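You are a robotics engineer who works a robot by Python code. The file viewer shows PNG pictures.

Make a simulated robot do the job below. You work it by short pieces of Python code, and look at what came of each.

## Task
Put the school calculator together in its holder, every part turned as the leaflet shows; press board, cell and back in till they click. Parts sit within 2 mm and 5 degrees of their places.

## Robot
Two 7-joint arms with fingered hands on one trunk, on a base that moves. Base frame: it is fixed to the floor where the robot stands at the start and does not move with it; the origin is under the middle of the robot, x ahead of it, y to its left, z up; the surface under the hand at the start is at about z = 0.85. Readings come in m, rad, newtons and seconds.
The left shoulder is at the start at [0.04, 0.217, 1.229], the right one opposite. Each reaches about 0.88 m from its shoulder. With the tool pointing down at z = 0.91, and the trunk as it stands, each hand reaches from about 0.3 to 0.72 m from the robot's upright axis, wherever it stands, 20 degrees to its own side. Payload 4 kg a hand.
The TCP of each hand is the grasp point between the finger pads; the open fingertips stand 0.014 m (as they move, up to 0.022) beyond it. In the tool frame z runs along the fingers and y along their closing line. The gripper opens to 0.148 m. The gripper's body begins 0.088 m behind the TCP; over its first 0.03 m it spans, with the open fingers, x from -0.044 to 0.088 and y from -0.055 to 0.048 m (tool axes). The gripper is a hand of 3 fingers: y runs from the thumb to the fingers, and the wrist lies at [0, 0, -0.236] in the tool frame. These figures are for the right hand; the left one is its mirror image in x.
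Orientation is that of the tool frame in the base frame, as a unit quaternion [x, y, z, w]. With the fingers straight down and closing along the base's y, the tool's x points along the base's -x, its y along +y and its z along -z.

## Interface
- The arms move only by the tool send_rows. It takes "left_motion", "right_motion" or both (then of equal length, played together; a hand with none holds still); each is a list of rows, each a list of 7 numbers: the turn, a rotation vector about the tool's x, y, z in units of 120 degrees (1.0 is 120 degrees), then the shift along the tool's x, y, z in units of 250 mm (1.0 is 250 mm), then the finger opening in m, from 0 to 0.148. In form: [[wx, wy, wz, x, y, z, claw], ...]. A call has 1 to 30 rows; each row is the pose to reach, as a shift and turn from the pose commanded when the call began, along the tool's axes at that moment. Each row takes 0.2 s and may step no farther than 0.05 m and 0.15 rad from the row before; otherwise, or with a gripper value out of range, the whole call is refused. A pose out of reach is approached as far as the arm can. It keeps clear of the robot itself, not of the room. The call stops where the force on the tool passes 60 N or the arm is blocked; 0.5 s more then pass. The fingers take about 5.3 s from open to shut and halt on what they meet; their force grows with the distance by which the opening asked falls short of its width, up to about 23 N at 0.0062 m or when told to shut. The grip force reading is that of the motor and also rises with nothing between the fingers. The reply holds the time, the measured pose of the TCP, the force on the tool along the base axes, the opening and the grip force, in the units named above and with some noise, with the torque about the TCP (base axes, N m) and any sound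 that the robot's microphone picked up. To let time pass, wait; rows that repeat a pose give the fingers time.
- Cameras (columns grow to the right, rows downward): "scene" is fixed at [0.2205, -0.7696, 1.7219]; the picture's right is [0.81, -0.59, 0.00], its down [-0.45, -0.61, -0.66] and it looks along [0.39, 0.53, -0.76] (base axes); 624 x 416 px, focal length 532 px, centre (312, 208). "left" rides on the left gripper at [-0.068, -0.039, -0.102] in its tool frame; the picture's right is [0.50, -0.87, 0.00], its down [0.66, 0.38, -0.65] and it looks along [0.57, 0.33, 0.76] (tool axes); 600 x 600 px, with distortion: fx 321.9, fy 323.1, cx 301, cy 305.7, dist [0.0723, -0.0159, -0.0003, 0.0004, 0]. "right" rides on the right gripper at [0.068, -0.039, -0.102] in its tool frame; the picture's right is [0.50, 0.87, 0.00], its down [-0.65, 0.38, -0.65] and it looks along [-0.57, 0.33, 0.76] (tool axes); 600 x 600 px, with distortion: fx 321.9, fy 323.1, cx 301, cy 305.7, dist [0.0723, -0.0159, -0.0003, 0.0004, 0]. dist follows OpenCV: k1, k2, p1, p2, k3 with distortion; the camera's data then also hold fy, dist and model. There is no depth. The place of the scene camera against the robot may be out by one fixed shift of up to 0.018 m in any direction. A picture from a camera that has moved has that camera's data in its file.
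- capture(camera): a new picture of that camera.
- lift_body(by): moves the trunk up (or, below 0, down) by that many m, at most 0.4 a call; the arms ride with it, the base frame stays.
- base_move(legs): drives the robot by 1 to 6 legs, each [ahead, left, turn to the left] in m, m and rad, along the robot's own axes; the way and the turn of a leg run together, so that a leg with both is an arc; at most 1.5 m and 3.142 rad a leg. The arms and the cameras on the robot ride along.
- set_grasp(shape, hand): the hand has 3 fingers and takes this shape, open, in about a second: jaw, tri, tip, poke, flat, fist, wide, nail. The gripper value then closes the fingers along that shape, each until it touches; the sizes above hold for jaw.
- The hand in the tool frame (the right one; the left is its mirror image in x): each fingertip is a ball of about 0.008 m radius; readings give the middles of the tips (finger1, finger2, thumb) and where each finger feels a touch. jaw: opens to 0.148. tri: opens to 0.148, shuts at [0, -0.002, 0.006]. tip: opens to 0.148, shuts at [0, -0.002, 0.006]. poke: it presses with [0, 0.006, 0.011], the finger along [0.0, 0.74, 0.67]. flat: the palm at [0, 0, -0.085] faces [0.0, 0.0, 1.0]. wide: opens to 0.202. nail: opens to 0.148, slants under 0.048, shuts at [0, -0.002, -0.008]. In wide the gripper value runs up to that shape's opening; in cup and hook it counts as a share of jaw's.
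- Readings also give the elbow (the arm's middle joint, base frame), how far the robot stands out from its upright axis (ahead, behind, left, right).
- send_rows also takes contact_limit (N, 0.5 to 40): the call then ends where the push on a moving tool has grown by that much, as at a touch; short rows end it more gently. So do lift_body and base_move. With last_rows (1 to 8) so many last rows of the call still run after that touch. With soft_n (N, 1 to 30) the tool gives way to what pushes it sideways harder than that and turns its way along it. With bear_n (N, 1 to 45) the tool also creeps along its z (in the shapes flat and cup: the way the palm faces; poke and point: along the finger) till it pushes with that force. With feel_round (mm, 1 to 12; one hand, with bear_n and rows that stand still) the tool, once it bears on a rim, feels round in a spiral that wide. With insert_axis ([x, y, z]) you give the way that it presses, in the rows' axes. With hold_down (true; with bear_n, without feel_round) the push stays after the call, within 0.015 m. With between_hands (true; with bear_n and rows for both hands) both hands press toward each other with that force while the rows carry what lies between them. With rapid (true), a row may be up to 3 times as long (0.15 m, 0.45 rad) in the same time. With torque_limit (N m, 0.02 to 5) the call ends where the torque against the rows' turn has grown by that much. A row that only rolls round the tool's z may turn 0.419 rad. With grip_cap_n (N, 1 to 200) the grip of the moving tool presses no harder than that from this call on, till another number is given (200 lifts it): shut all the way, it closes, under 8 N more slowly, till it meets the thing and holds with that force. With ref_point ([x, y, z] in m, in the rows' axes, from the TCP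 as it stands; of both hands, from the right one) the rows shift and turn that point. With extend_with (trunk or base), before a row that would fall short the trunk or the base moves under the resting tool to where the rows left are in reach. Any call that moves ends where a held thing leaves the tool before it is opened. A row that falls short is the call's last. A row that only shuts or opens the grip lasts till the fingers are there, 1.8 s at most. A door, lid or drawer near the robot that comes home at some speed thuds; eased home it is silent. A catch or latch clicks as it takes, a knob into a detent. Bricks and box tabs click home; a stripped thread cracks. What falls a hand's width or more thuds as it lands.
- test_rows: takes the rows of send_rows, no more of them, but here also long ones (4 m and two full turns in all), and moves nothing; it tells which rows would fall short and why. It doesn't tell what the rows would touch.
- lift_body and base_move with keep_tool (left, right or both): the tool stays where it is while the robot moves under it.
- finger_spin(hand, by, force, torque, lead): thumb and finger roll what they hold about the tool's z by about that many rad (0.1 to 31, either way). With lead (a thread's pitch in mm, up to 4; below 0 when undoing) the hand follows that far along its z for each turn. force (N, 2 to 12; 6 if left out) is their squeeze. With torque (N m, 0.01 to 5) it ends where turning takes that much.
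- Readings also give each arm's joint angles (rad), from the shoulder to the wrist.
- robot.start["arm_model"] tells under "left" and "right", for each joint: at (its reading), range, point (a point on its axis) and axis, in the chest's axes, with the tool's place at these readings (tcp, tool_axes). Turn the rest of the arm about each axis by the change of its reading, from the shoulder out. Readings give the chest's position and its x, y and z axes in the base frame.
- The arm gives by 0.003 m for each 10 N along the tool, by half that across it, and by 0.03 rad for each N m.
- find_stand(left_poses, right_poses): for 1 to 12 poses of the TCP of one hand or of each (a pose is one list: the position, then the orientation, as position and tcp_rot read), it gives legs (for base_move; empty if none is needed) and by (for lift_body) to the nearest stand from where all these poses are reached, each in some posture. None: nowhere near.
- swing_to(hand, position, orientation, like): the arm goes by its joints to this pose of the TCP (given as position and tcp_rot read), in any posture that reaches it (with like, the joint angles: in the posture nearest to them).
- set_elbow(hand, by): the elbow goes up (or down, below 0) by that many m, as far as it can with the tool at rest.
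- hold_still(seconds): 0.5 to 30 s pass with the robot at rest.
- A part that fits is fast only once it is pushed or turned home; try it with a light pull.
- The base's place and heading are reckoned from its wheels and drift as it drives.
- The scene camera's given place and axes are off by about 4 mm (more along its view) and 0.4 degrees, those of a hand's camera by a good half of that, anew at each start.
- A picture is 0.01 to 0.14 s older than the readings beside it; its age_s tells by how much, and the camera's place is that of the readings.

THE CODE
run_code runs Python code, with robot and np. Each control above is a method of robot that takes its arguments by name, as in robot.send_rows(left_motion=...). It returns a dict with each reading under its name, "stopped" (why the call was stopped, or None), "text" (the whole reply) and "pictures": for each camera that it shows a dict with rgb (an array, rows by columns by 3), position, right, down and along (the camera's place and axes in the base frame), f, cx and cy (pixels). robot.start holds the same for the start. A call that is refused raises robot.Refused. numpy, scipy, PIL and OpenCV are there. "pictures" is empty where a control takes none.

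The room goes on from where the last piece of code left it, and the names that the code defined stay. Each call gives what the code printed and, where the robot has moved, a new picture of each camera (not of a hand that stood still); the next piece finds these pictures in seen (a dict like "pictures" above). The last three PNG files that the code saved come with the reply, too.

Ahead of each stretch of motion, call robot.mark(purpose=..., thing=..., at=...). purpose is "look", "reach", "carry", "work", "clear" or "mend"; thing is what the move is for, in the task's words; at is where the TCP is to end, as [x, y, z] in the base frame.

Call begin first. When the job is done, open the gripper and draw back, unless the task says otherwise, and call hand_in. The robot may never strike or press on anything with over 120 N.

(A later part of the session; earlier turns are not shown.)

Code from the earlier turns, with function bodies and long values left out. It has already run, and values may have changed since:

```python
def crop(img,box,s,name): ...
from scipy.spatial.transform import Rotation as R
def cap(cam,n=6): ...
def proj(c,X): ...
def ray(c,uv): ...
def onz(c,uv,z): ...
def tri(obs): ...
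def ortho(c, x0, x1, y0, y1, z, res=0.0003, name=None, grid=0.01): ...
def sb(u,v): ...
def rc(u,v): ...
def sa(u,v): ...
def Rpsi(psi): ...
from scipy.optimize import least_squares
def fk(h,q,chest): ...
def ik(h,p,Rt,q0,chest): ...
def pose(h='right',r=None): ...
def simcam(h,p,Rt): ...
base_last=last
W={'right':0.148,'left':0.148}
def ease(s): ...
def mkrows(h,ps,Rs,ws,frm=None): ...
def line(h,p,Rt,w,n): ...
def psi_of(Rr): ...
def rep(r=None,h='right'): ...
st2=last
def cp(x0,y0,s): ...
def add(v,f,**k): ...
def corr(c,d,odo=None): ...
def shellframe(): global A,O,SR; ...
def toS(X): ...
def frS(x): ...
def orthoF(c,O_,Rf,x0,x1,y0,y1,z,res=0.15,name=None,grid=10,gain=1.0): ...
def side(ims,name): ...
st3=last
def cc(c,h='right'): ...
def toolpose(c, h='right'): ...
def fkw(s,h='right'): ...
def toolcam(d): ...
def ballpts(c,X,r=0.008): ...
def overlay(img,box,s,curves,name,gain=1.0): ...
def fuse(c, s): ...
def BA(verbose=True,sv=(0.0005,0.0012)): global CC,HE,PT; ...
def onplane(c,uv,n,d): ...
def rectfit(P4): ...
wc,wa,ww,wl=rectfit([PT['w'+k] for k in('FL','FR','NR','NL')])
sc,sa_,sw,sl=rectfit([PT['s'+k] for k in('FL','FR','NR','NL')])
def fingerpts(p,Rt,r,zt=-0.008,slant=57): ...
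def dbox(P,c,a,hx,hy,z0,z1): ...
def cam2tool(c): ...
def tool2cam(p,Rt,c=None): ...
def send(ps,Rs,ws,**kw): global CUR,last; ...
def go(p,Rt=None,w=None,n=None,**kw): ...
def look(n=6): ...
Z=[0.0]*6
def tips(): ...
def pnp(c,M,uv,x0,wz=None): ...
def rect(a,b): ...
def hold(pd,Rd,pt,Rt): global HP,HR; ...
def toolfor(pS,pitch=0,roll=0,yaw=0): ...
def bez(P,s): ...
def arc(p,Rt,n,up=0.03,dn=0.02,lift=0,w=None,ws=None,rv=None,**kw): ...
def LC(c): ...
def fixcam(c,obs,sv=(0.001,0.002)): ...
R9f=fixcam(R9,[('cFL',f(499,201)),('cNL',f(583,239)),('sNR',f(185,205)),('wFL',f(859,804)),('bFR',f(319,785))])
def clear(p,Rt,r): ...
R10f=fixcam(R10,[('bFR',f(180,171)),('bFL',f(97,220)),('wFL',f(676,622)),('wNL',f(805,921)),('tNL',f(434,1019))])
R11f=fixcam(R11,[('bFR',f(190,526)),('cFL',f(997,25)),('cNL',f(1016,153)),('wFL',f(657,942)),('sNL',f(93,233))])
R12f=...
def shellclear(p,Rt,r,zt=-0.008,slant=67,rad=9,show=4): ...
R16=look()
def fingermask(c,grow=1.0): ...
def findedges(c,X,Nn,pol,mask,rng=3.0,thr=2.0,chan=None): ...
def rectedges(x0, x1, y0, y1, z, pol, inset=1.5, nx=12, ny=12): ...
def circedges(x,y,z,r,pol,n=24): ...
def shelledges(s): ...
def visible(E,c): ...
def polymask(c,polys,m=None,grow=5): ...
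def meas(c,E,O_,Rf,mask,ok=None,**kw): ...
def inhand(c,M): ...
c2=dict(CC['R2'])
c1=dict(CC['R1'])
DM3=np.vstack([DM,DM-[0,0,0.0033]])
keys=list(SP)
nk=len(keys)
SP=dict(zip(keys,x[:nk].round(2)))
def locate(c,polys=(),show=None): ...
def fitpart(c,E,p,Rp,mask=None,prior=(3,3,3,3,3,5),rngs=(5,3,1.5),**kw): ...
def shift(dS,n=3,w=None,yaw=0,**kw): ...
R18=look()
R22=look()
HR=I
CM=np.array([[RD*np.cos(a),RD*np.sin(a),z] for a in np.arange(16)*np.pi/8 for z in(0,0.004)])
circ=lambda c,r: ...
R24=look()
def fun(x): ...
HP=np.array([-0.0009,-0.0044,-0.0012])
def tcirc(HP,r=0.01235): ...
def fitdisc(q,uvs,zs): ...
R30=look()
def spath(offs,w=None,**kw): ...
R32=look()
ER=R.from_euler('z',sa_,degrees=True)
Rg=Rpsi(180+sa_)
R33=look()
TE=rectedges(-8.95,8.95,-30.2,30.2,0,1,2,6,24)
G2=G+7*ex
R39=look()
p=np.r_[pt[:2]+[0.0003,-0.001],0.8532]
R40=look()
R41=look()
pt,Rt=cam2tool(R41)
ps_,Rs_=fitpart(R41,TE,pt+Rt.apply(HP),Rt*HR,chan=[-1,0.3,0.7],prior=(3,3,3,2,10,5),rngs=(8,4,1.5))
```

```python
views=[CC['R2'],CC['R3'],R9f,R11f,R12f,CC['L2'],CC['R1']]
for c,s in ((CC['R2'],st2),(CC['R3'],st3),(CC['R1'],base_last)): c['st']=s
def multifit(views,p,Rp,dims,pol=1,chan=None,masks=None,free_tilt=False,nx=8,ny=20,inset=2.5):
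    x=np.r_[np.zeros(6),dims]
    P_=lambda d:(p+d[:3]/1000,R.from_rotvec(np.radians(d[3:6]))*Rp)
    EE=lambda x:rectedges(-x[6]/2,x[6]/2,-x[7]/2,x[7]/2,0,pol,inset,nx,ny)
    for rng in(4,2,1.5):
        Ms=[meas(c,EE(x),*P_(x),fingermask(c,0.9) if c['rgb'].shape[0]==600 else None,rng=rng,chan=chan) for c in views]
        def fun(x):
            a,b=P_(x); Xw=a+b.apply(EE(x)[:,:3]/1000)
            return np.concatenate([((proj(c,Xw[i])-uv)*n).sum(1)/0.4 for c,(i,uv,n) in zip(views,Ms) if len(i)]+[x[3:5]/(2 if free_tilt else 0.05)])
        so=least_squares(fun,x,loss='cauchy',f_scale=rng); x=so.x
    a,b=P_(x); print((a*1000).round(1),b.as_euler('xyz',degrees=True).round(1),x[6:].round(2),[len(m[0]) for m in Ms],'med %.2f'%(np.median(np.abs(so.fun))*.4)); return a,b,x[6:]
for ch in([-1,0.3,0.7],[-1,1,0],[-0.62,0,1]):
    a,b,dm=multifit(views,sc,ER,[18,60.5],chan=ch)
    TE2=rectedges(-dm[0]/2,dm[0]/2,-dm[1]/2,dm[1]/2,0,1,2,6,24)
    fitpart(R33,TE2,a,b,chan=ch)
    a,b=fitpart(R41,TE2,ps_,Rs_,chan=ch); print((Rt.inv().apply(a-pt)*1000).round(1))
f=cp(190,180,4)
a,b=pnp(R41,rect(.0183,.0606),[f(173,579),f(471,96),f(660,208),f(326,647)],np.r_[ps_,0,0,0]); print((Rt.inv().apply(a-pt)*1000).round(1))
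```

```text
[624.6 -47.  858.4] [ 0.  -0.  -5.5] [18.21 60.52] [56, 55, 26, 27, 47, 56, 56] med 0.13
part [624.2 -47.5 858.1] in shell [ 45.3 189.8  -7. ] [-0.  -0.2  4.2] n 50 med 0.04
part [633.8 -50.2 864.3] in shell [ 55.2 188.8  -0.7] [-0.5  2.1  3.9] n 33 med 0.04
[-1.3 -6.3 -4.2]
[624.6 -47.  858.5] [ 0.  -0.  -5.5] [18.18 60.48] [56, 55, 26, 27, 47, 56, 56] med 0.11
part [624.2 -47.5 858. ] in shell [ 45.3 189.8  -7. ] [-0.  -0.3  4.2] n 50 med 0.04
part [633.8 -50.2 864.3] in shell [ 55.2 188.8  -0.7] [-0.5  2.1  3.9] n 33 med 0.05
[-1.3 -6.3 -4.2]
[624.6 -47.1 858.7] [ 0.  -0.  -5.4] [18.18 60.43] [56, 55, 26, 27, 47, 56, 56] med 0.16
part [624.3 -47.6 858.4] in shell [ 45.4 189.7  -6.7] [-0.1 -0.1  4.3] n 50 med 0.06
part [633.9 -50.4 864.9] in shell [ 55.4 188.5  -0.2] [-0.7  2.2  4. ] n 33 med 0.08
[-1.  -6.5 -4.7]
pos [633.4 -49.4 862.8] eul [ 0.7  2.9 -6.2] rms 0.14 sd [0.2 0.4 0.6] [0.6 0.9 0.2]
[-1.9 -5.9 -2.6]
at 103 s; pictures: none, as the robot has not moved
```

```python
TE=rectedges(-9.1,9.1,-30.25,30.25,0,1,2,6,24); TM=rect(.0182,.072); TM3=np.vstack([TM,TM-[0,0,.005]])
ps_,Rs_=fitpart(R41,TE,ps_,Rs_,chan=[-1,1,0]); hold(ps_,Rs_,pt,Rt); CUR=(pt,Rt)
p,Rn=toolfor([-24.05,0,15],pitch=7,yaw=180); print(toS(p),psi_of(Rn),SR.inv().apply(Rn.apply([0,0,1])))
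def turnarc(p,Rn,dpsi,n,up,dn,lift,ws=None,**kw):
    p0,R0_=CUR; Rz=R0_*R.from_euler('z',-dpsi,degrees=True); rv=(Rz.inv()*Rn).as_rotvec()
    ps=[p0+[0,0,0.008*(i+1)] for i in range(lift)]; Rs=[R0_]*lift; q=ps[-1] if lift else p0
    for i in range(n):
        s=(i+1)/n; e=ease(s); ps.append(bez([q,q+[0,0,up],p+[0,0,dn],p],s)); Rs.append(R0_*R.from_euler('z',-dpsi*e,degrees=True)*R.from_rotvec(rv*e*e))
    ws=list(ws or []); ws+=[W['right']]*(len(ps)-len(ws))
    return send(ps,Rs,ws,**kw)
turnarc(p,Rn,psi_of(Rn)-psi_of(Rt),28,0.03,0.025,2)
R42=look(); q=locate(R42,[inhand(R42,TM3),frS([0,0,0])+CM,frS([32,0,3.3])+SR.apply(DM3)]); pt,Rt=cam2tool(q)
ps_,Rs_=fitpart(q,TE,pt+Rt.apply(HP),Rt*HR,chan=[-1,1,0])
overlay(q['f32'],(130,110,480,420),3.3,[(q['uv'],(255,0,0)),(q['puv'],(255,255,0))],'a.png',1.7)
```

```text
part [633.8 -50.1 864.3] in shell [ 55.1 188.8  -0.8] [-0.4  2.   3.9] n 33 med 0.05
in hand [-1.3 -6.3 -4.1]
[-17.45310253   1.31941299  11.39802583] 350.4585659075107 [ 0.08137356 -0.00314439 -0.99667871]
t 110.2 stop None p [ 0.5298 -0.2235  0.8775] psi 350.43 z [ 0.075 -0.018 -0.997] F [0.4, 1.2, 0.3] T [0.01, -0.01, -0.03] w 0.0162 g 0.9 tips [[0.0142, 0.0085, -0.0075], [-0.014, 0.008, -0.008], [-0.0003, -0.0174, -0.008]]
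   right_touch [[0.0142, 0.0036, -0.002], [-0.0156, 0.0026, -0.0011], [0.0029, -0.0141, -0.0013]]
   right joints allow a turn about the tool's z of [5.76, -1.047]
fused [ 529.9 -223.3  877.1] 350.34 [ 0.0751 -0.0164 -0.997 ]  vs CUR [-0.3 -0.9  0.7]
locate [ 0.7 -2.   0.2] n 113 med 0.18 tool in shell [-16.5  -1.5  12.3]
part [ 523.9 -225.7  880. ] in shell [-23.1  -3.   14.9] [  0.2   6.8 180. ] n 33 med 0.09
at 110 s; pictures: scene, right, a.png
```

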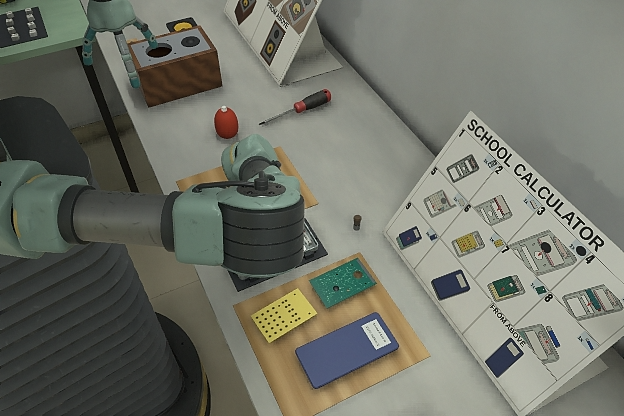

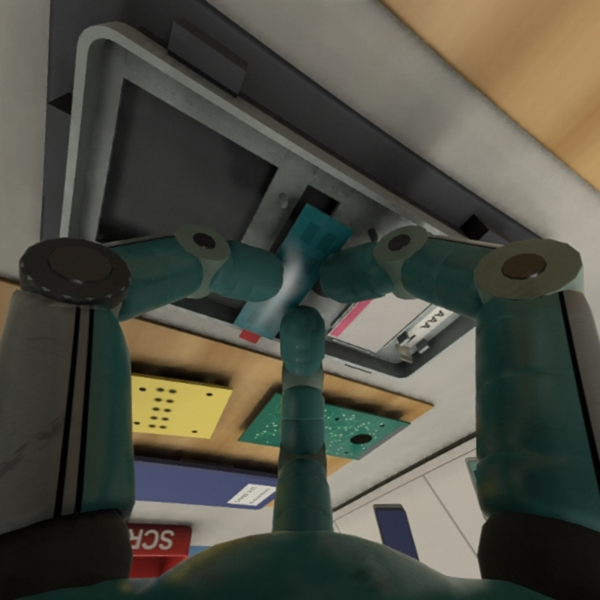

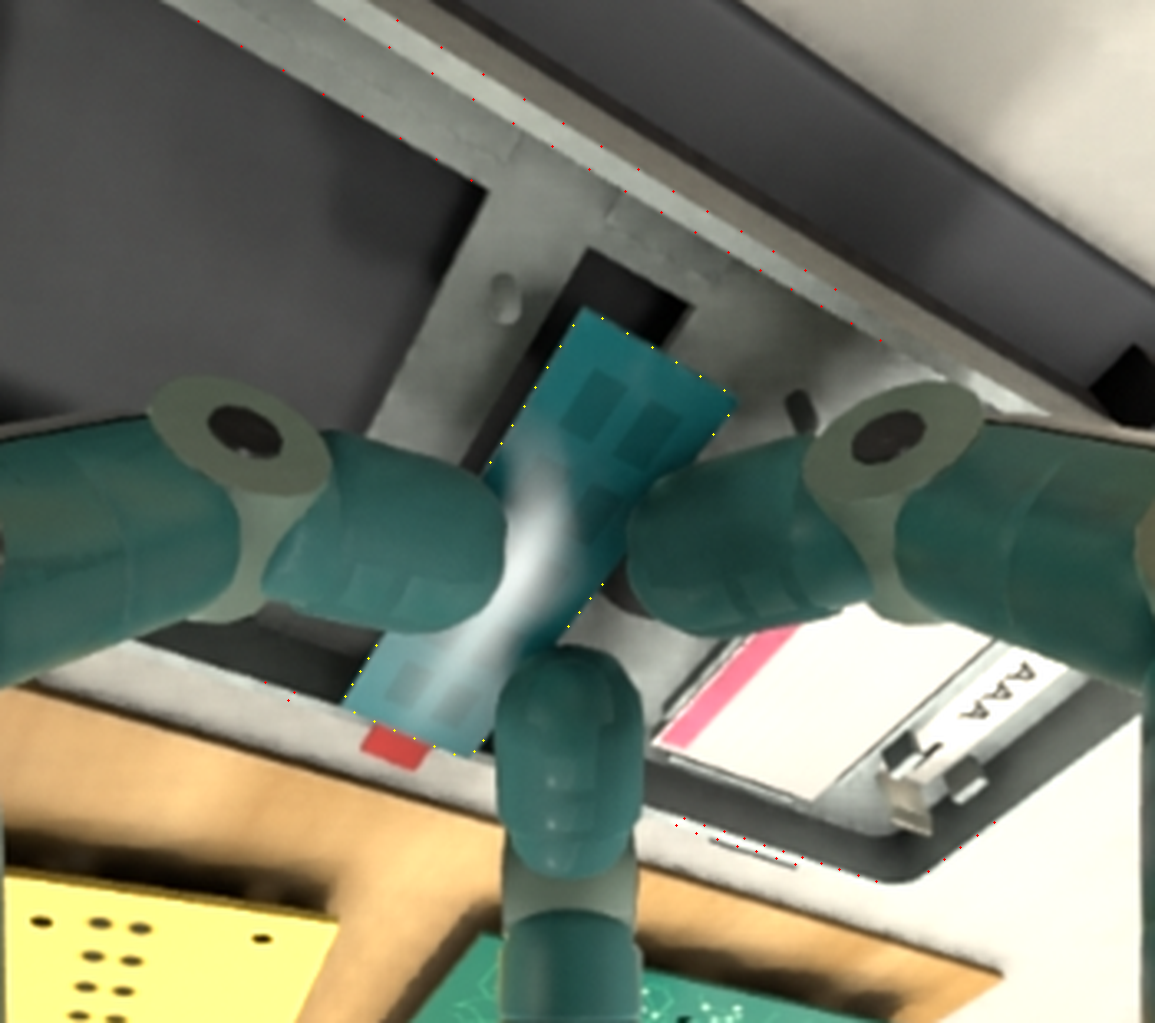

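```python
f=cp(130,110,3.3)
print([toS(onz(q,f(*u),O[2])).round(1) for u in((488,189),(586,247),(694,305))])
DSP=frS([32,0,3.3])+SR.apply(DM3); DSK=frS([0,0,0])+CM
vs=[c2,c1,R16,R18,R22,R24,R30,R32,R42]
ms=[fingermask(c2),fingermask(c1),polymask(R16,[inhand(R16,DM3)*0+DSP+[0,0,.015],DSP],grow=8),polymask(R18,[DSP+[0,0,.005],DSP],grow=8)]+[polymask(c,[DSP,frS([2,-2,2])+CM*1.5]) for c in(R22,R24,R30,R32)]+[polymask(R42,[inhand(R42,TM3),DSK,DSP])]
x=np.r_[[SP[k] for k in keys],np.zeros(6*len(vs)),np.zeros(4)]; x0=x.copy()
def cams(x): return [corr(c,x[nk+6*i:][:6]/1000) for i,c in enumerate(vs)]
def fr(x): return O+x[-4:-1]/1000,R.from_euler('z',x[-1]/1000)*SR
for it in range(3):
    E=shelledges(dict(zip(keys,x[:nk]))); cs=cams(x)
    Ms=[meas(c,E,*fr(x),m,visible(E,c),rng=(5,2.5,1.5)[it]) for c,m in zip(cs,ms)]
    def fun(x):
        E=shelledges(dict(zip(keys,x[:nk]))); o_,r_=fr(x); Xw=o_+r_.apply(E[:,:3]/1000); r=[]
        for i,(c,(idx,uv,n)) in enumerate(zip(cams(x),Ms)):
            r+=[((proj(c,Xw[idx])-uv)*n).sum(1)/0.4,x[nk+6*i:][:6]/np.r_[[.7]*3,[2]*3]]
        return np.concatenate(r+[(x[:nk]-x0[:nk])/1.0])
    so=least_squares(fun,x,loss='cauchy',f_scale=(4,2,1.5)[it]); x=so.x
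print(dict(zip(keys,x[:nk].round(2).tolist()))); print(x[nk:-4].reshape(-1,6).round(1),x[-4:].round(1),[len(m[0]) for m in Ms],np.median(np.abs(so.fun))*.4)
SP=dict(zip(keys,x[:nk])); O,SR=fr(x); A=SR.as_euler('xyz',degrees=True)[2]
q=locate(R42,[inhand(R42,TM3),DSK,DSP]); pt,Rt=cam2tool(q)
ps_,Rs_=fitpart(q,TE,pt+Rt.apply(HP),Rt*HR,chan=[-1,1,0]); hold(ps_,Rs_,pt,Rt)
print([toS(onz(q,f(*u),O[2])).round(1) for u in((488,189),(586,247),(694,305))])
a,b=pnp(q,rect(.0182,.0605),[f(341,706),f(585,306),f(737,400),f(469,760)],np.r_[ps_,Rs_.as_euler('xyz')]); print(toS(a))
SHC=dict(zip(('c2','c1','R16','R18','R22','R24','R30','R32','R42'),cams(x)))
```

```text
[array([-42.5,  28. ,   0. ]), array([-31. ,  27.8,   0. ]), array([-17.4,  28. ,   0. ])]
{'h': 10.01, 'x0': -95.59, 'x1': 71.44, 'w': 39.26, 't': 2.14, 'k0': -88.23, 'k1': -42.33, 'kw': 28.04, 'f0': -31.04, 'f1': -17.26, 'v0': 21.27, 'v1': 42.9, 'vw': 28.95, 'r': 9.51}
[[ 0.3  0.5 -0.5  1.4  0.7  1. ]
 [ 0.5 -0.1 -0.1  0.6  0.1  0.5]
 [-0.1 -0.3  0.1 -0.3  1.   1.7]
 [ 0.6 -0.3 -0.  -0.2  0.3  1.7]
 [-0.5 -0.1  0.4  0.6  0.5  1.1]
 [ 0.1  0.5 -0.1 -0.3  1.5  1.1]
 [ 0.8  0.4  0.6 -1.1  2.3  2.3]
 [-0.6  0.1  0.1  0.   1.4 -1.1]
 [-0.4  1.3  1.   1.   2.  -0.5]] [-0.2  0.5 -0.2 -0.4] [314, 309, 90, 96, 117, 165, 199, 201, 113] 0.08484813697036422
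locate [ 0.3 -1.5  0.1] n 113 med 0.07 tool in shell [-16.8  -1.5  12.3]
part [ 523.5 -225.1  879.8] in shell [-23.3  -2.9  15. ] [  0.2   6.9 180. ] n 33 med 0.09
in hand [-1.4 -6.4 -3.2]
[array([-42.7,  28. ,   0. ]), array([-31.1,  27.8,   0. ]), array([-17.5,  28.1,   0. ])]
pos [ 523.9 -226.   878.3] eul [  1.4   7.9 170.1] rms 0.25 sd [0.2 0.4 0.6] [0.6 0.9 0.2]
[-22.70523126  -3.73095976  13.42534723]
at 110 s; pictures: none, as the robot has not moved
```

```python
CUR=(pt,Rt)
spath([[-.5,1.8,-.5],[-.9,3.0,-2],[-.9,3.0,-5],[-.9,3.0,-7.5]],contact_limit=2)
def strip():
    global q,pt,Rt,ps_,Rs_
    c=look(); q=locate(c,[inhand(c,TM3),DSK,DSP]); pt,Rt=cam2tool(q)
    ps_,Rs_=fitpart(q,TE,pt+Rt.apply(HP),Rt*HR,chan=[-1,1,0],rngs=(7,3,1.5)); print('in hand',(Rt.inv().apply(ps_-pt)*1000).round(1))
    overlay(q['f32'],(190,180,410,380),4.5,[(q['puv'],(255,255,0)),(proj(q,frS([-24.15,0,1])+SR.apply(rect(.0182,.0605))),(255,0,0))],'a.png',1.7)
strip()
```

```text
t 111.5 stop None p [ 0.5309 -0.2186  0.8695] psi 350.43 z [ 0.075 -0.018 -0.997] F [-0.6, -0.3, 0.6] T [0.02, -0.01, 0.02] w 0.0162 g 1.2 tips [[0.0142, 0.0085, -0.0075], [-0.014, 0.008, -0.008], [-0.0003, -0.0174, -0.008]]
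   right_touch [[0.0152, 0.0027, -0.0008], [-0.014, 0.0035, -0.0023], [-0.0032, -0.014, -0.0014]]
   right joints allow a turn about the tool's z of [5.76, -1.047]
fused [ 530.  -218.6  868.8] 350.35 [ 0.075  -0.0168 -0.997 ]  vs CUR [ 0.2  3.1 -0.9]
locate [ 0.4 -2.  -0.1] n 105 med 0.08 tool in shell [-17.3   2.7   3.9]
part [ 523.7 -220.8  871.7] in shell [-23.8   1.3   6.8] [   0.2    7.2 -180. ] n 33 med 0.09
in hand [-1.4 -6.3 -3.5]
at 111 s; pictures: scene, right, a.png
```

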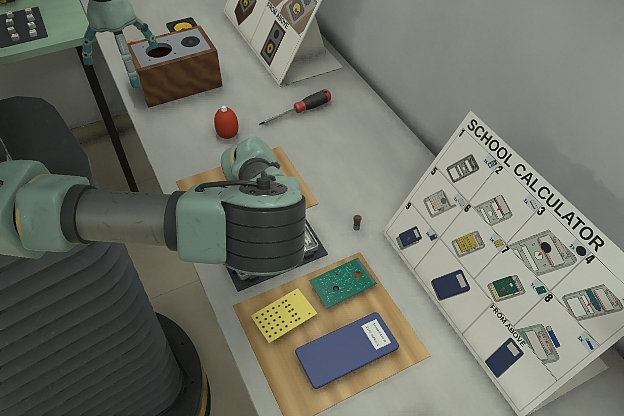

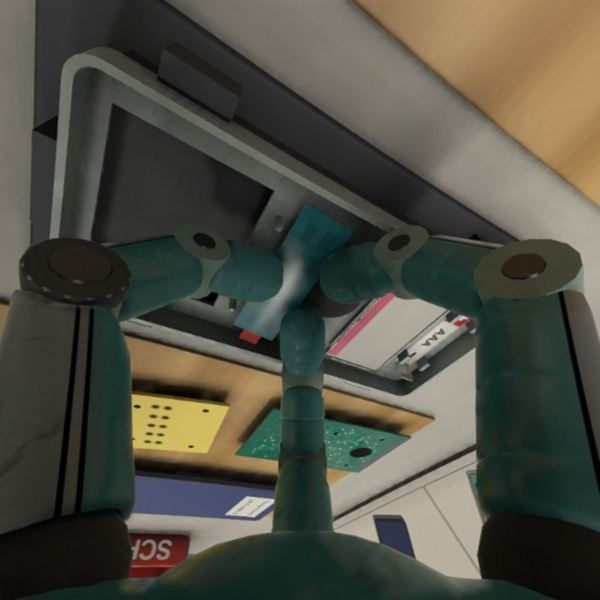

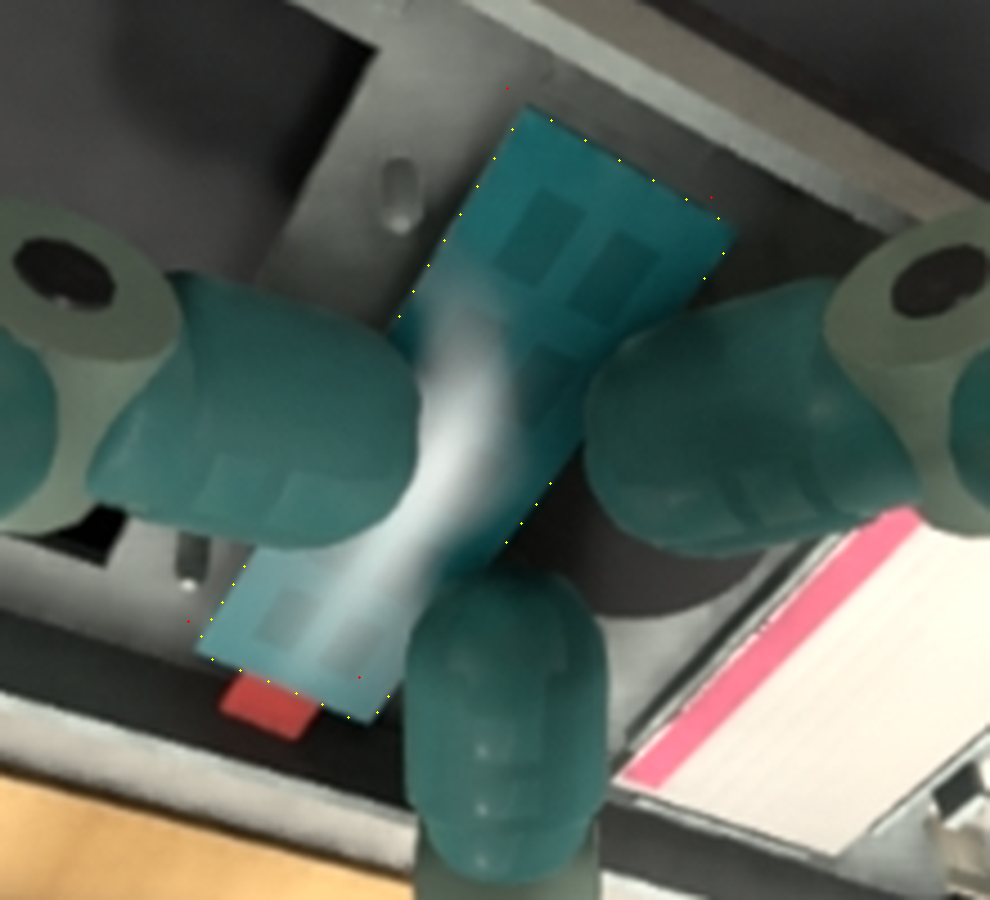

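```python
spath([[-.6,-1.2,0],[-.6,-1.2,-.8],[-.6,-1.2,-1.7],[-.6,-1.2,-2.5]],contact_limit=2)
strip()
```

```text
t 112.6 stop None p [ 0.5288 -0.2201  0.8678] psi 350.43 z [ 0.075 -0.018 -0.997] F [0.8, 0.0, 0.1] T [-0.01, 0.0, -0.02] w 0.0162 g 0.7 tips [[0.0142, 0.0085, -0.0075], [-0.014, 0.008, -0.008], [-0.0003, -0.0174, -0.008]]
   right_touch [[0.0154, 0.0029, -0.0012], [-0.014, 0.0029, -0.0029], [-0.0023, -0.013, -0.0008]]
   right joints allow a turn about the tool's z of [5.76, -1.047]
fused [ 528.4 -220.2  867.6] 350.36 [ 0.0754 -0.0165 -0.997 ]  vs CUR [-0.6  2.5  0.5]
locate [ 0.9 -1.8 -0.5] n 104 med 0.09 tool in shell [-18.1   1.1   2.3]
part [ 522.6 -222.3  870.1] in shell [-24.7  -0.3   5.3] [ 1.0e-01  7.4e+00 -1.8e+02] n 32 med 0.07
in hand [-1.4 -6.3 -3.5]
at 113 s; pictures: scene, a.png
```

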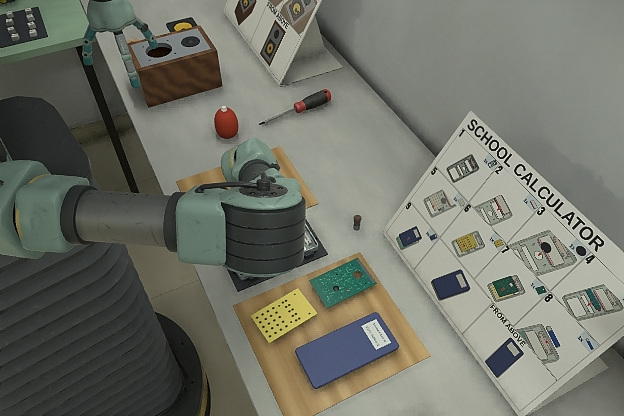

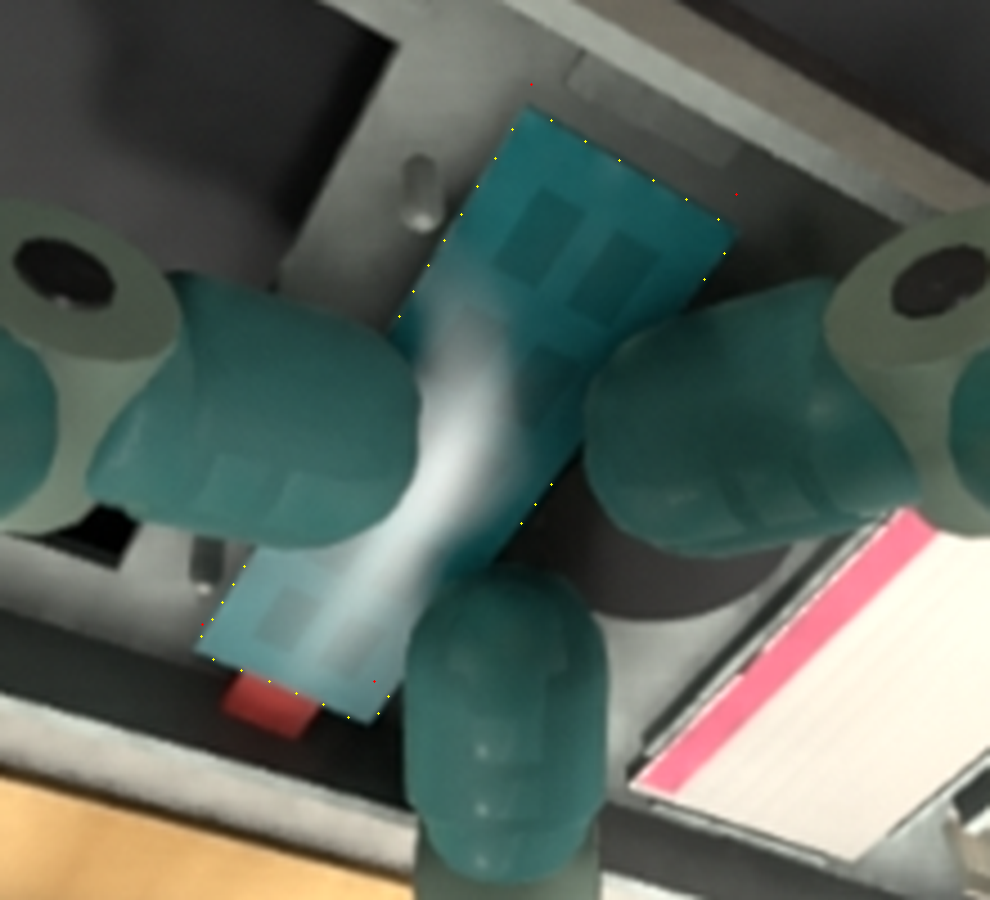

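```python
spath([[0,0.1,-.9],[0,0.1,-.9],[-.7,0,-.9],[-1.4,0,-.7],[-1.4,0,-.7]],w=[0.017,0.017,0.027,0.027,0.027])
strip()
```

```text
t 114.6 stop None p [ 0.5284 -0.221   0.8667] psi 350.43 z [ 0.075 -0.018 -0.997] F [-1.2, -0.3, 0.3] T [0.0, 0.0, 0.03] w 0.0274 g 0.3 tips [[0.0183, 0.0114, -0.0089], [-0.0188, 0.0111, -0.0091], [0.0004, -0.0225, -0.0081]]
   right joints allow a turn about the tool's z of [5.76, -1.047]
fused [ 528.1 -220.6  866.6] 350.31 [ 0.0744 -0.0168 -0.9971]  vs CUR [0.4 1.9 0.2]
locate [ 0.1 -1.4 -0.4] n 111 med 0.08 tool in shell [-19.2   1.    1.4]
part [ 522.8 -222.3  865.6] in shell [-24.5  -0.3   0.8] [2.000e-01 1.000e-01 1.798e+02] n 51 med 0.08
in hand [-1.3 -5.3  0.3]
at 115 s; pictures: scene, right, a.png
```

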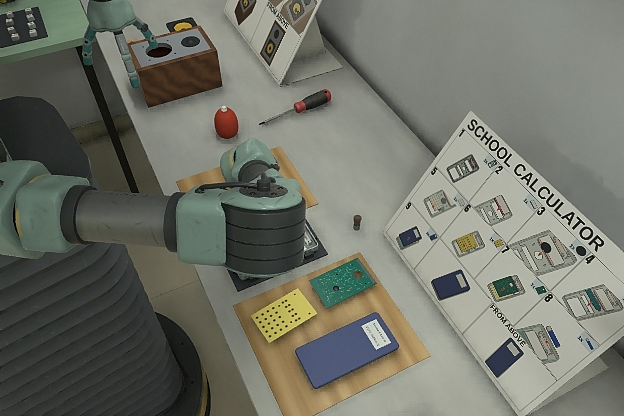

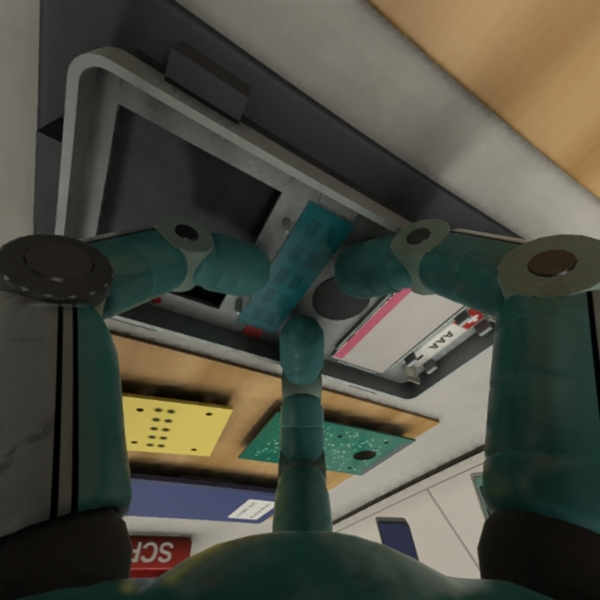

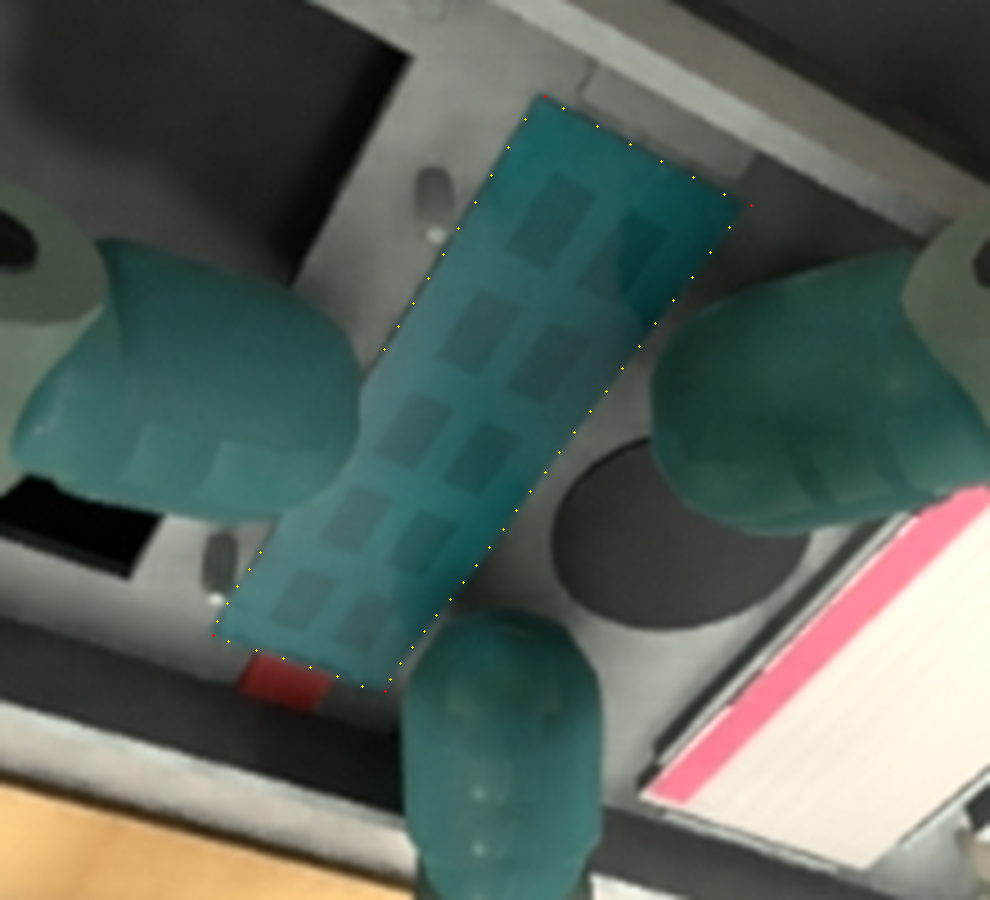

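```python
views=[CC['R2'],CC['R3'],R10f,R11f,R12f,CC['L2'],CC['R1'],CC['L1']]
wc,WR,wd=multifit(views,wc,R.from_euler('z',wa,degrees=True),[50.5,60.5],chan=[0,0,1],nx=16)
wa=WR.as_euler('xyz',degrees=True)[2]
WE=rectedges(-wd[0]/2,wd[0]/2,-wd[1]/2,wd[1]/2,0,1,2.5,18,20); WM=rect(wd[0]/1000,wd[1]/1000)
for r in(40,41,41.5,42):
    c0=-wd[0]/2-7.3+r; d=np.array([c0+r/2-wd[0]/2,r*.866-wd[1]/2]); print(r,c0,np.linalg.norm(d),np.degrees(np.arctan2(d[1],d[0])))
CUR=(pt,toolpose(q['nom'])[1])
G=wc+WR.apply([0.0088,0,0])+[0,0,0.006+0.001]; Rg=Rpsi(wa)
robot.mark(purpose="reach",thing="white key pad",at=[float(x) for x in G])
arc([0.52,-0.16,0.915],Rg,7,up=0.025,dn=0.0,lift=2,w=0.08,ws=[0.027]*2)
last=robot.set_grasp(shape='jaw',hand='right')
arc(G+[0,0,0.012],Rg,13,up=0.0,dn=0.03,w=0.077)
R43=look()
pw,Rw=fitpart(R43,WE,wc,WR,chan=[0,0,1],prior=(3,3,2,1,1,5),rngs=(8,3,1.5))
overlay(R43['f32'],(130,110,480,420),3.3,[(R43['puv'],(255,0,0))]+tips(),'a.png',1.2)
```

```text
[496.5 -48.1 865.9] [  0.   -0.  -11.9] [50.65 60.69] [72, 31, 37, 40, 63, 72, 72, 72] med 0.16
40 7.37357801592934 4.756941736612498 64.51014379450069
41 8.37357801592934 6.261546744180986 55.49359429560756
41.5 8.87357801592934 7.053096561197946 52.46412374835521
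42 9.37357801592934 7.8603659312783325 50.05126669400937
t 116.7 stop None p [ 0.5185 -0.1579  0.9152] psi 348.23 z [ 0.009  0.002 -1.   ] F [-0.4, 0.0, 2.4] T [0.02, -0.01, -0.01] w 0.0797 g 0.1 tips [[0.0418, 0.0237, 0.0061], [-0.0414, 0.0238, 0.0062], [0.0004, -0.0479, 0.0057]]
   right joints allow a turn about the tool's z of [5.585, -1.047]
t 121.3 stop None p [ 0.5035 -0.0473  0.8856] psi 348.23 z [ 0.009  0.002 -1.   ] F [-0.1, 0.2, -0.6] T [-0.02, 0.0, -0.03] w 0.0766 g 0.0 tips [[0.0404, 0.0231, 0.0061], [-0.0407, 0.0228, 0.0062], [-0.0004, -0.0465, 0.0057]]
   right joints allow a turn about the tool's z of [5.236, -1.396]
fused [504.2 -47.1 885.5] 348.22 [ 0.0094  0.0011 -1.    ]  vs CUR [-1.   2.8  0.6]
part [495.7 -47.7 866.4] in shell [-81.1 167.    1.6] [-0.4  0.1 -2.3] n 76 med 0.03
at 121 s; pictures: scene, right, a.png
```

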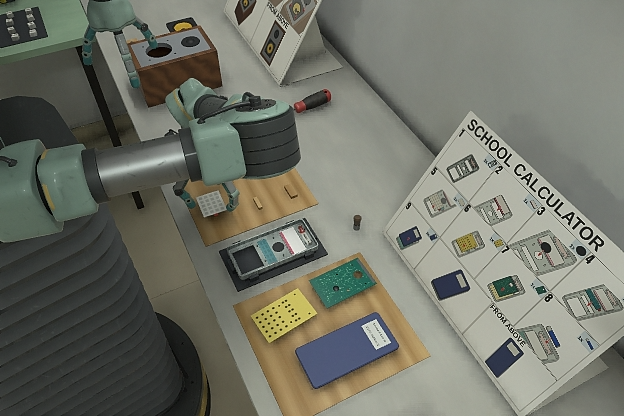

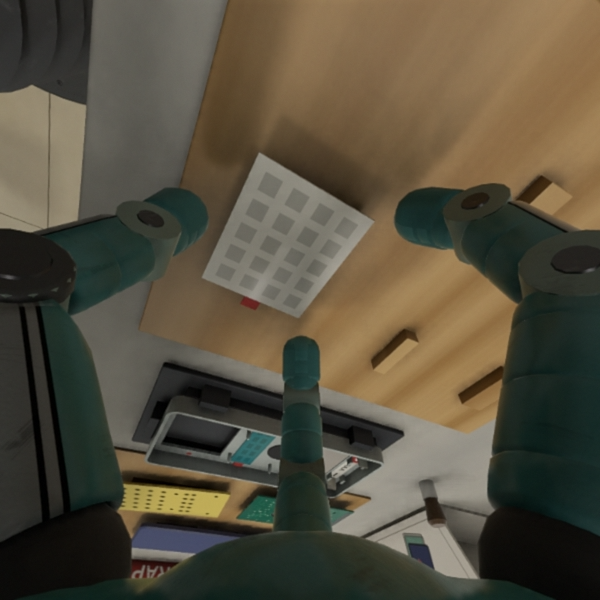

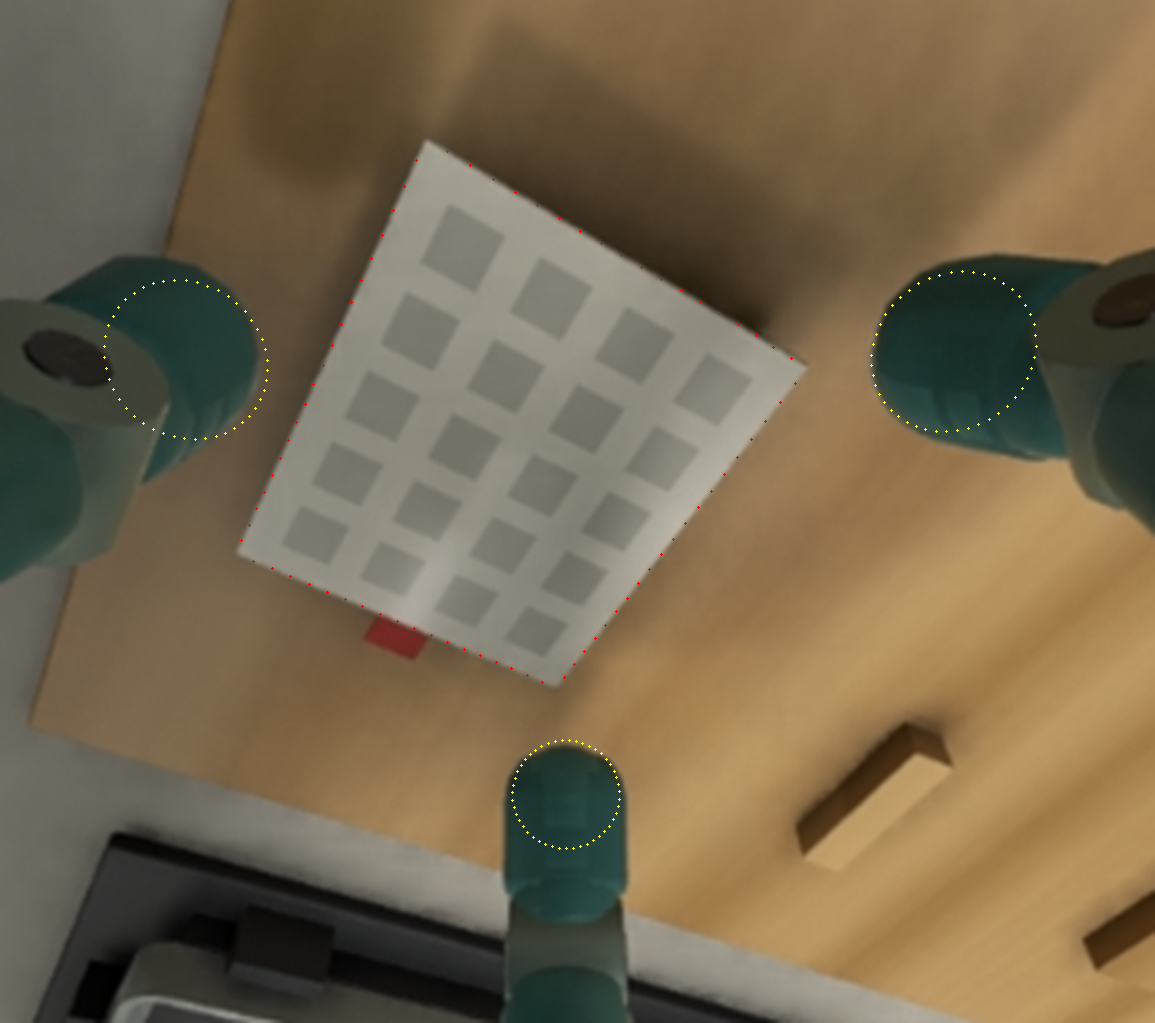

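```python
HE['right']=HE['right'].copy(); HE['right'][2]+=0.0014; TC=toolcam(HE['right']); O=O-[0,0,0.00105]
DSP=frS([32,0,3.3])+SR.apply(DM3); DSK=frS([0,0,0])+CM; STR=frS([-24.3,0,1])+SR.apply(TM)
def recal(c): return tool2cam(*toolpose(c['nom']),c)
R43=recal(R43); pw,Rw=fitpart(R43,WE,wc,WR,chan=[0,0,1],prior=(3,3,2,1,1,5),rngs=(8,3,1.5))
CUR=cam2tool(R43); wa=Rw.as_euler('xyz',degrees=True)[2]; WR=R.from_euler('z',wa,degrees=True)
G=pw+WR.apply([0.0090,0,0])+[0,0,0.0072]; Rg=Rpsi(wa)
go(G,Rg,0.077,n=4)
R44=look(); pw,Rw=fitpart(R44,WE,pw,WR,chan=[0,0,1],prior=(3,3,2,1,1,5),rngs=(8,3,1.5)); hold(pw,Rw,*cam2tool(R44))
```

```text
part [496.  -48.6 865.4] in shell [-80.7 166.2   1.6] [-0.4  0.2 -2.3] n 76 med 0.04
t 122.5 stop None p [ 0.5058 -0.0507  0.8723] psi 347.66 z [-0.004 -0.001 -1.   ] F [-0.8, -0.2, 0.0] T [0.03, -0.03, -0.03] w 0.0766 g 0.0 tips [[0.0404, 0.0231, 0.0061], [-0.0407, 0.0228, 0.0062], [-0.0004, -0.0465, 0.0057]]
   right joints allow a turn about the tool's z of [5.236, -1.396]
fused [504.8 -50.2 872.6] 347.69 [-3.7e-03 -5.0e-04 -1.0e+00]  vs CUR [0.  0.3 0. ]
part [495.8 -47.8 865.1] in shell [-81.  167.    1.3] [-0.3  0.2 -2.3] n 76 med 0.04
in hand [ 0.5 -9.3  7.5]
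at 122 s; pictures: scene, right
```

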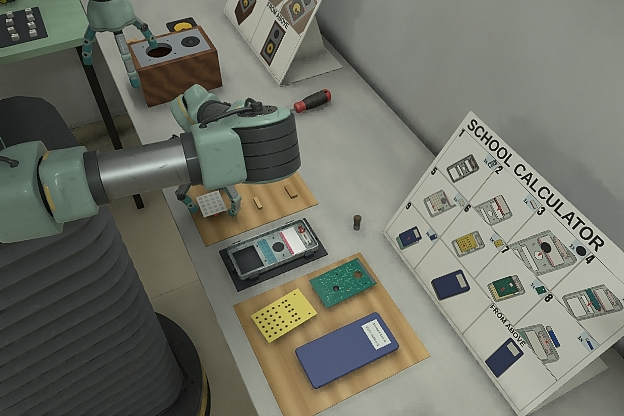

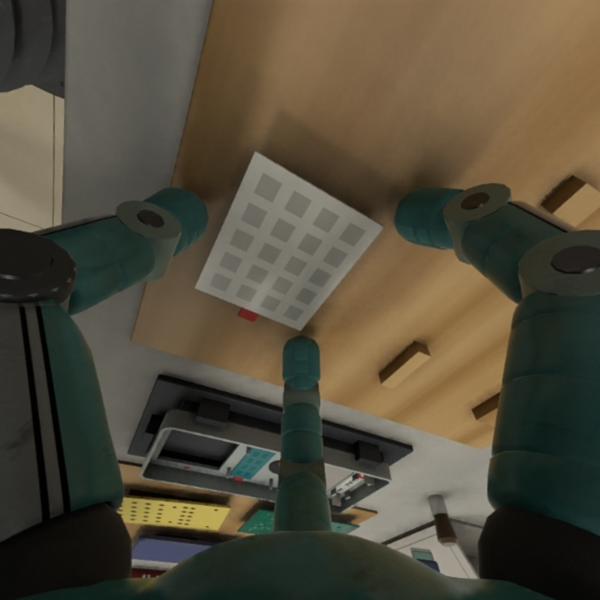

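```python
last=robot.send_rows(right_motion=[Z+[0.062]]*2,grip_cap_n=3.5); rep(); W['right']=0.062
R45=look(); pw,Rw=fitpart(R45,WE,pw,WR,chan=[0,0,1],prior=(3,3,2,3,3,5),rngs=(8,3,1.5)); hold(pw,Rw,*cam2tool(R45))
overlay(R45['f32'],(130,110,480,420),3.3,[(R45['puv'],(255,0,0))]+tips(),'a.png',1.2)
```

```text
t 124.1 stop None p [ 0.5056 -0.0503  0.8724] psi 347.66 z [-0.004 -0.001 -1.   ] F [0.3, -0.5, 0.7] T [0.0, -0.01, -0.02] w 0.0588 g 0.9 tips [[0.0312, 0.0186, 0.0057], [-0.0307, 0.0172, 0.0045], [-0.0002, -0.0371, 0.0061]]
   left_mean force [-0.06, 0.02, 0.22]
   right_mean force [0.21, 0.15, 0.6]
   right_touch [[0.0303, 0.0129, 0.0066], None, [0.0025, -0.0309, 0.0079]]
   right joints allow a turn about the tool's z of [5.236, -1.396]
fused [504.6 -49.8 872.7] 347.69 [-3.7e-03 -4.0e-04 -1.0e+00]  vs CUR [-0.2  0.7  0.1]
part [499.7 -47.4 865.2] in shell [-77.2 168.1   1.4] [-0.4  0.2 14. ] n 57 med 0.05
in hand [ 1.3 -5.2  7.5]
at 124 s; pictures: scene, right, a.png
```

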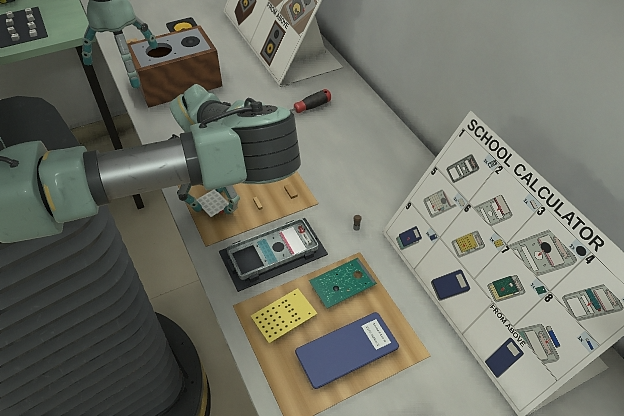

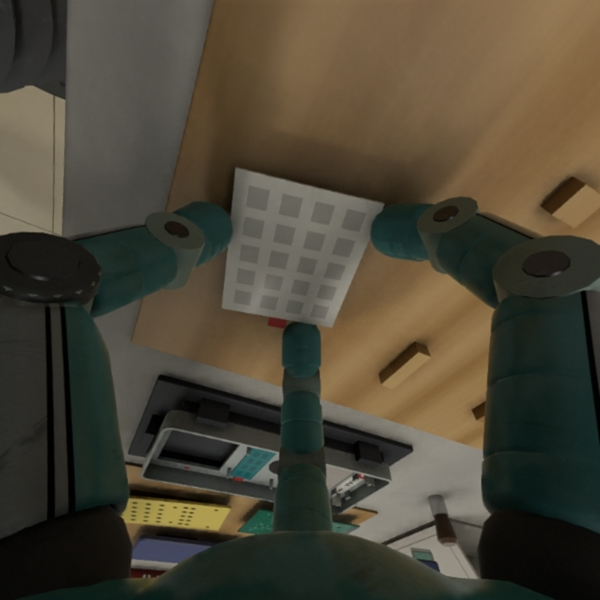

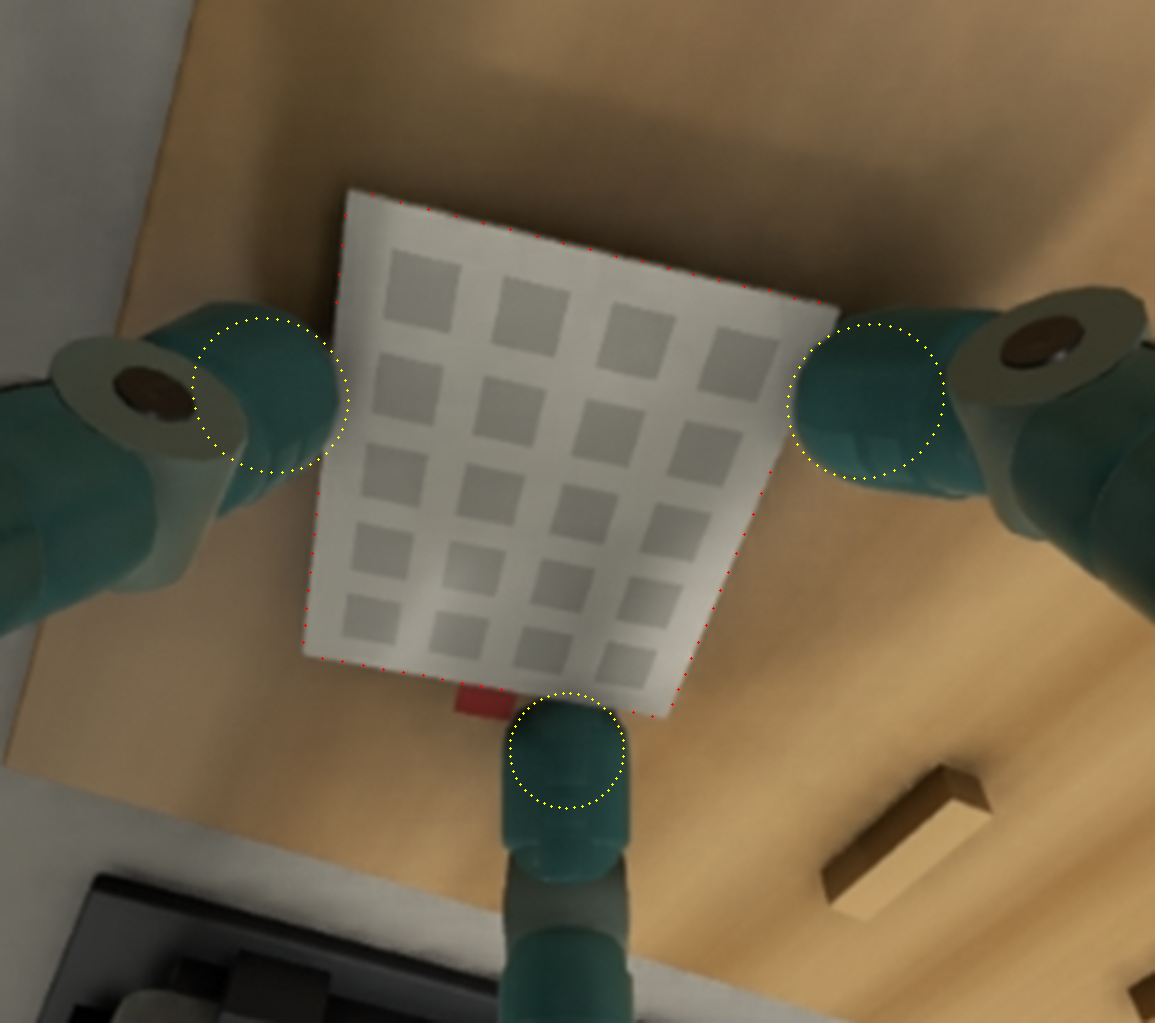

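```python
wa=Rw.as_euler('xyz',degrees=True)[2]; WR=R.from_euler('z',wa,degrees=True)
CUR=(cam2tool(R45)[0],CUR[1]); G=pw+WR.apply([0,-0.0015,0])+[0,0,0.0057]; Rg=Rpsi(wa-30)
robot.mark(purpose="mend",thing="white key pad",at=[float(x) for x in G])
p0,R0_=CUR; rv=(R0_.inv()*Rg).as_rotvec(); ss=(0,.2,.5,.8,1,1)
send([p0+(G-p0)*s for s in ss],[R0_*R.from_rotvec(rv*s) for s in ss],[0.070]*6)
R46=look(); pw,Rw=fitpart(R46,WE,pw,WR,chan=[0,0,1],prior=(3,3,2,3,3,5),rngs=(8,3,1.5)); hold(pw,Rw,*cam2tool(R46))
```

```text
t 126.5 stop None p [ 0.5003 -0.05    0.8708] psi 334.01 z [-0.003  0.001 -1.   ] F [-0.2, -0.4, 0.3] T [0.0, -0.02, 0.02] w 0.07 g 0.1 tips [[0.0363, 0.0216, 0.0067], [-0.0373, 0.0213, 0.0048], [0.0005, -0.0429, 0.0061]]
   right joints allow a turn about the tool's z of [5.061, -1.745]
fused [499.9 -50.6 870.9] 334.04 [-0.004   0.0019 -1.    ]  vs CUR [ 0.  -1.7 -0. ]
part [499.7 -48.4 865.2] in shell [-77.1 167.1   1.4] [-0.4  0.3 13.7] n 76 med 0.04
in hand [ 1.9 -1.1  5.7]
at 127 s; pictures: scene, right
```

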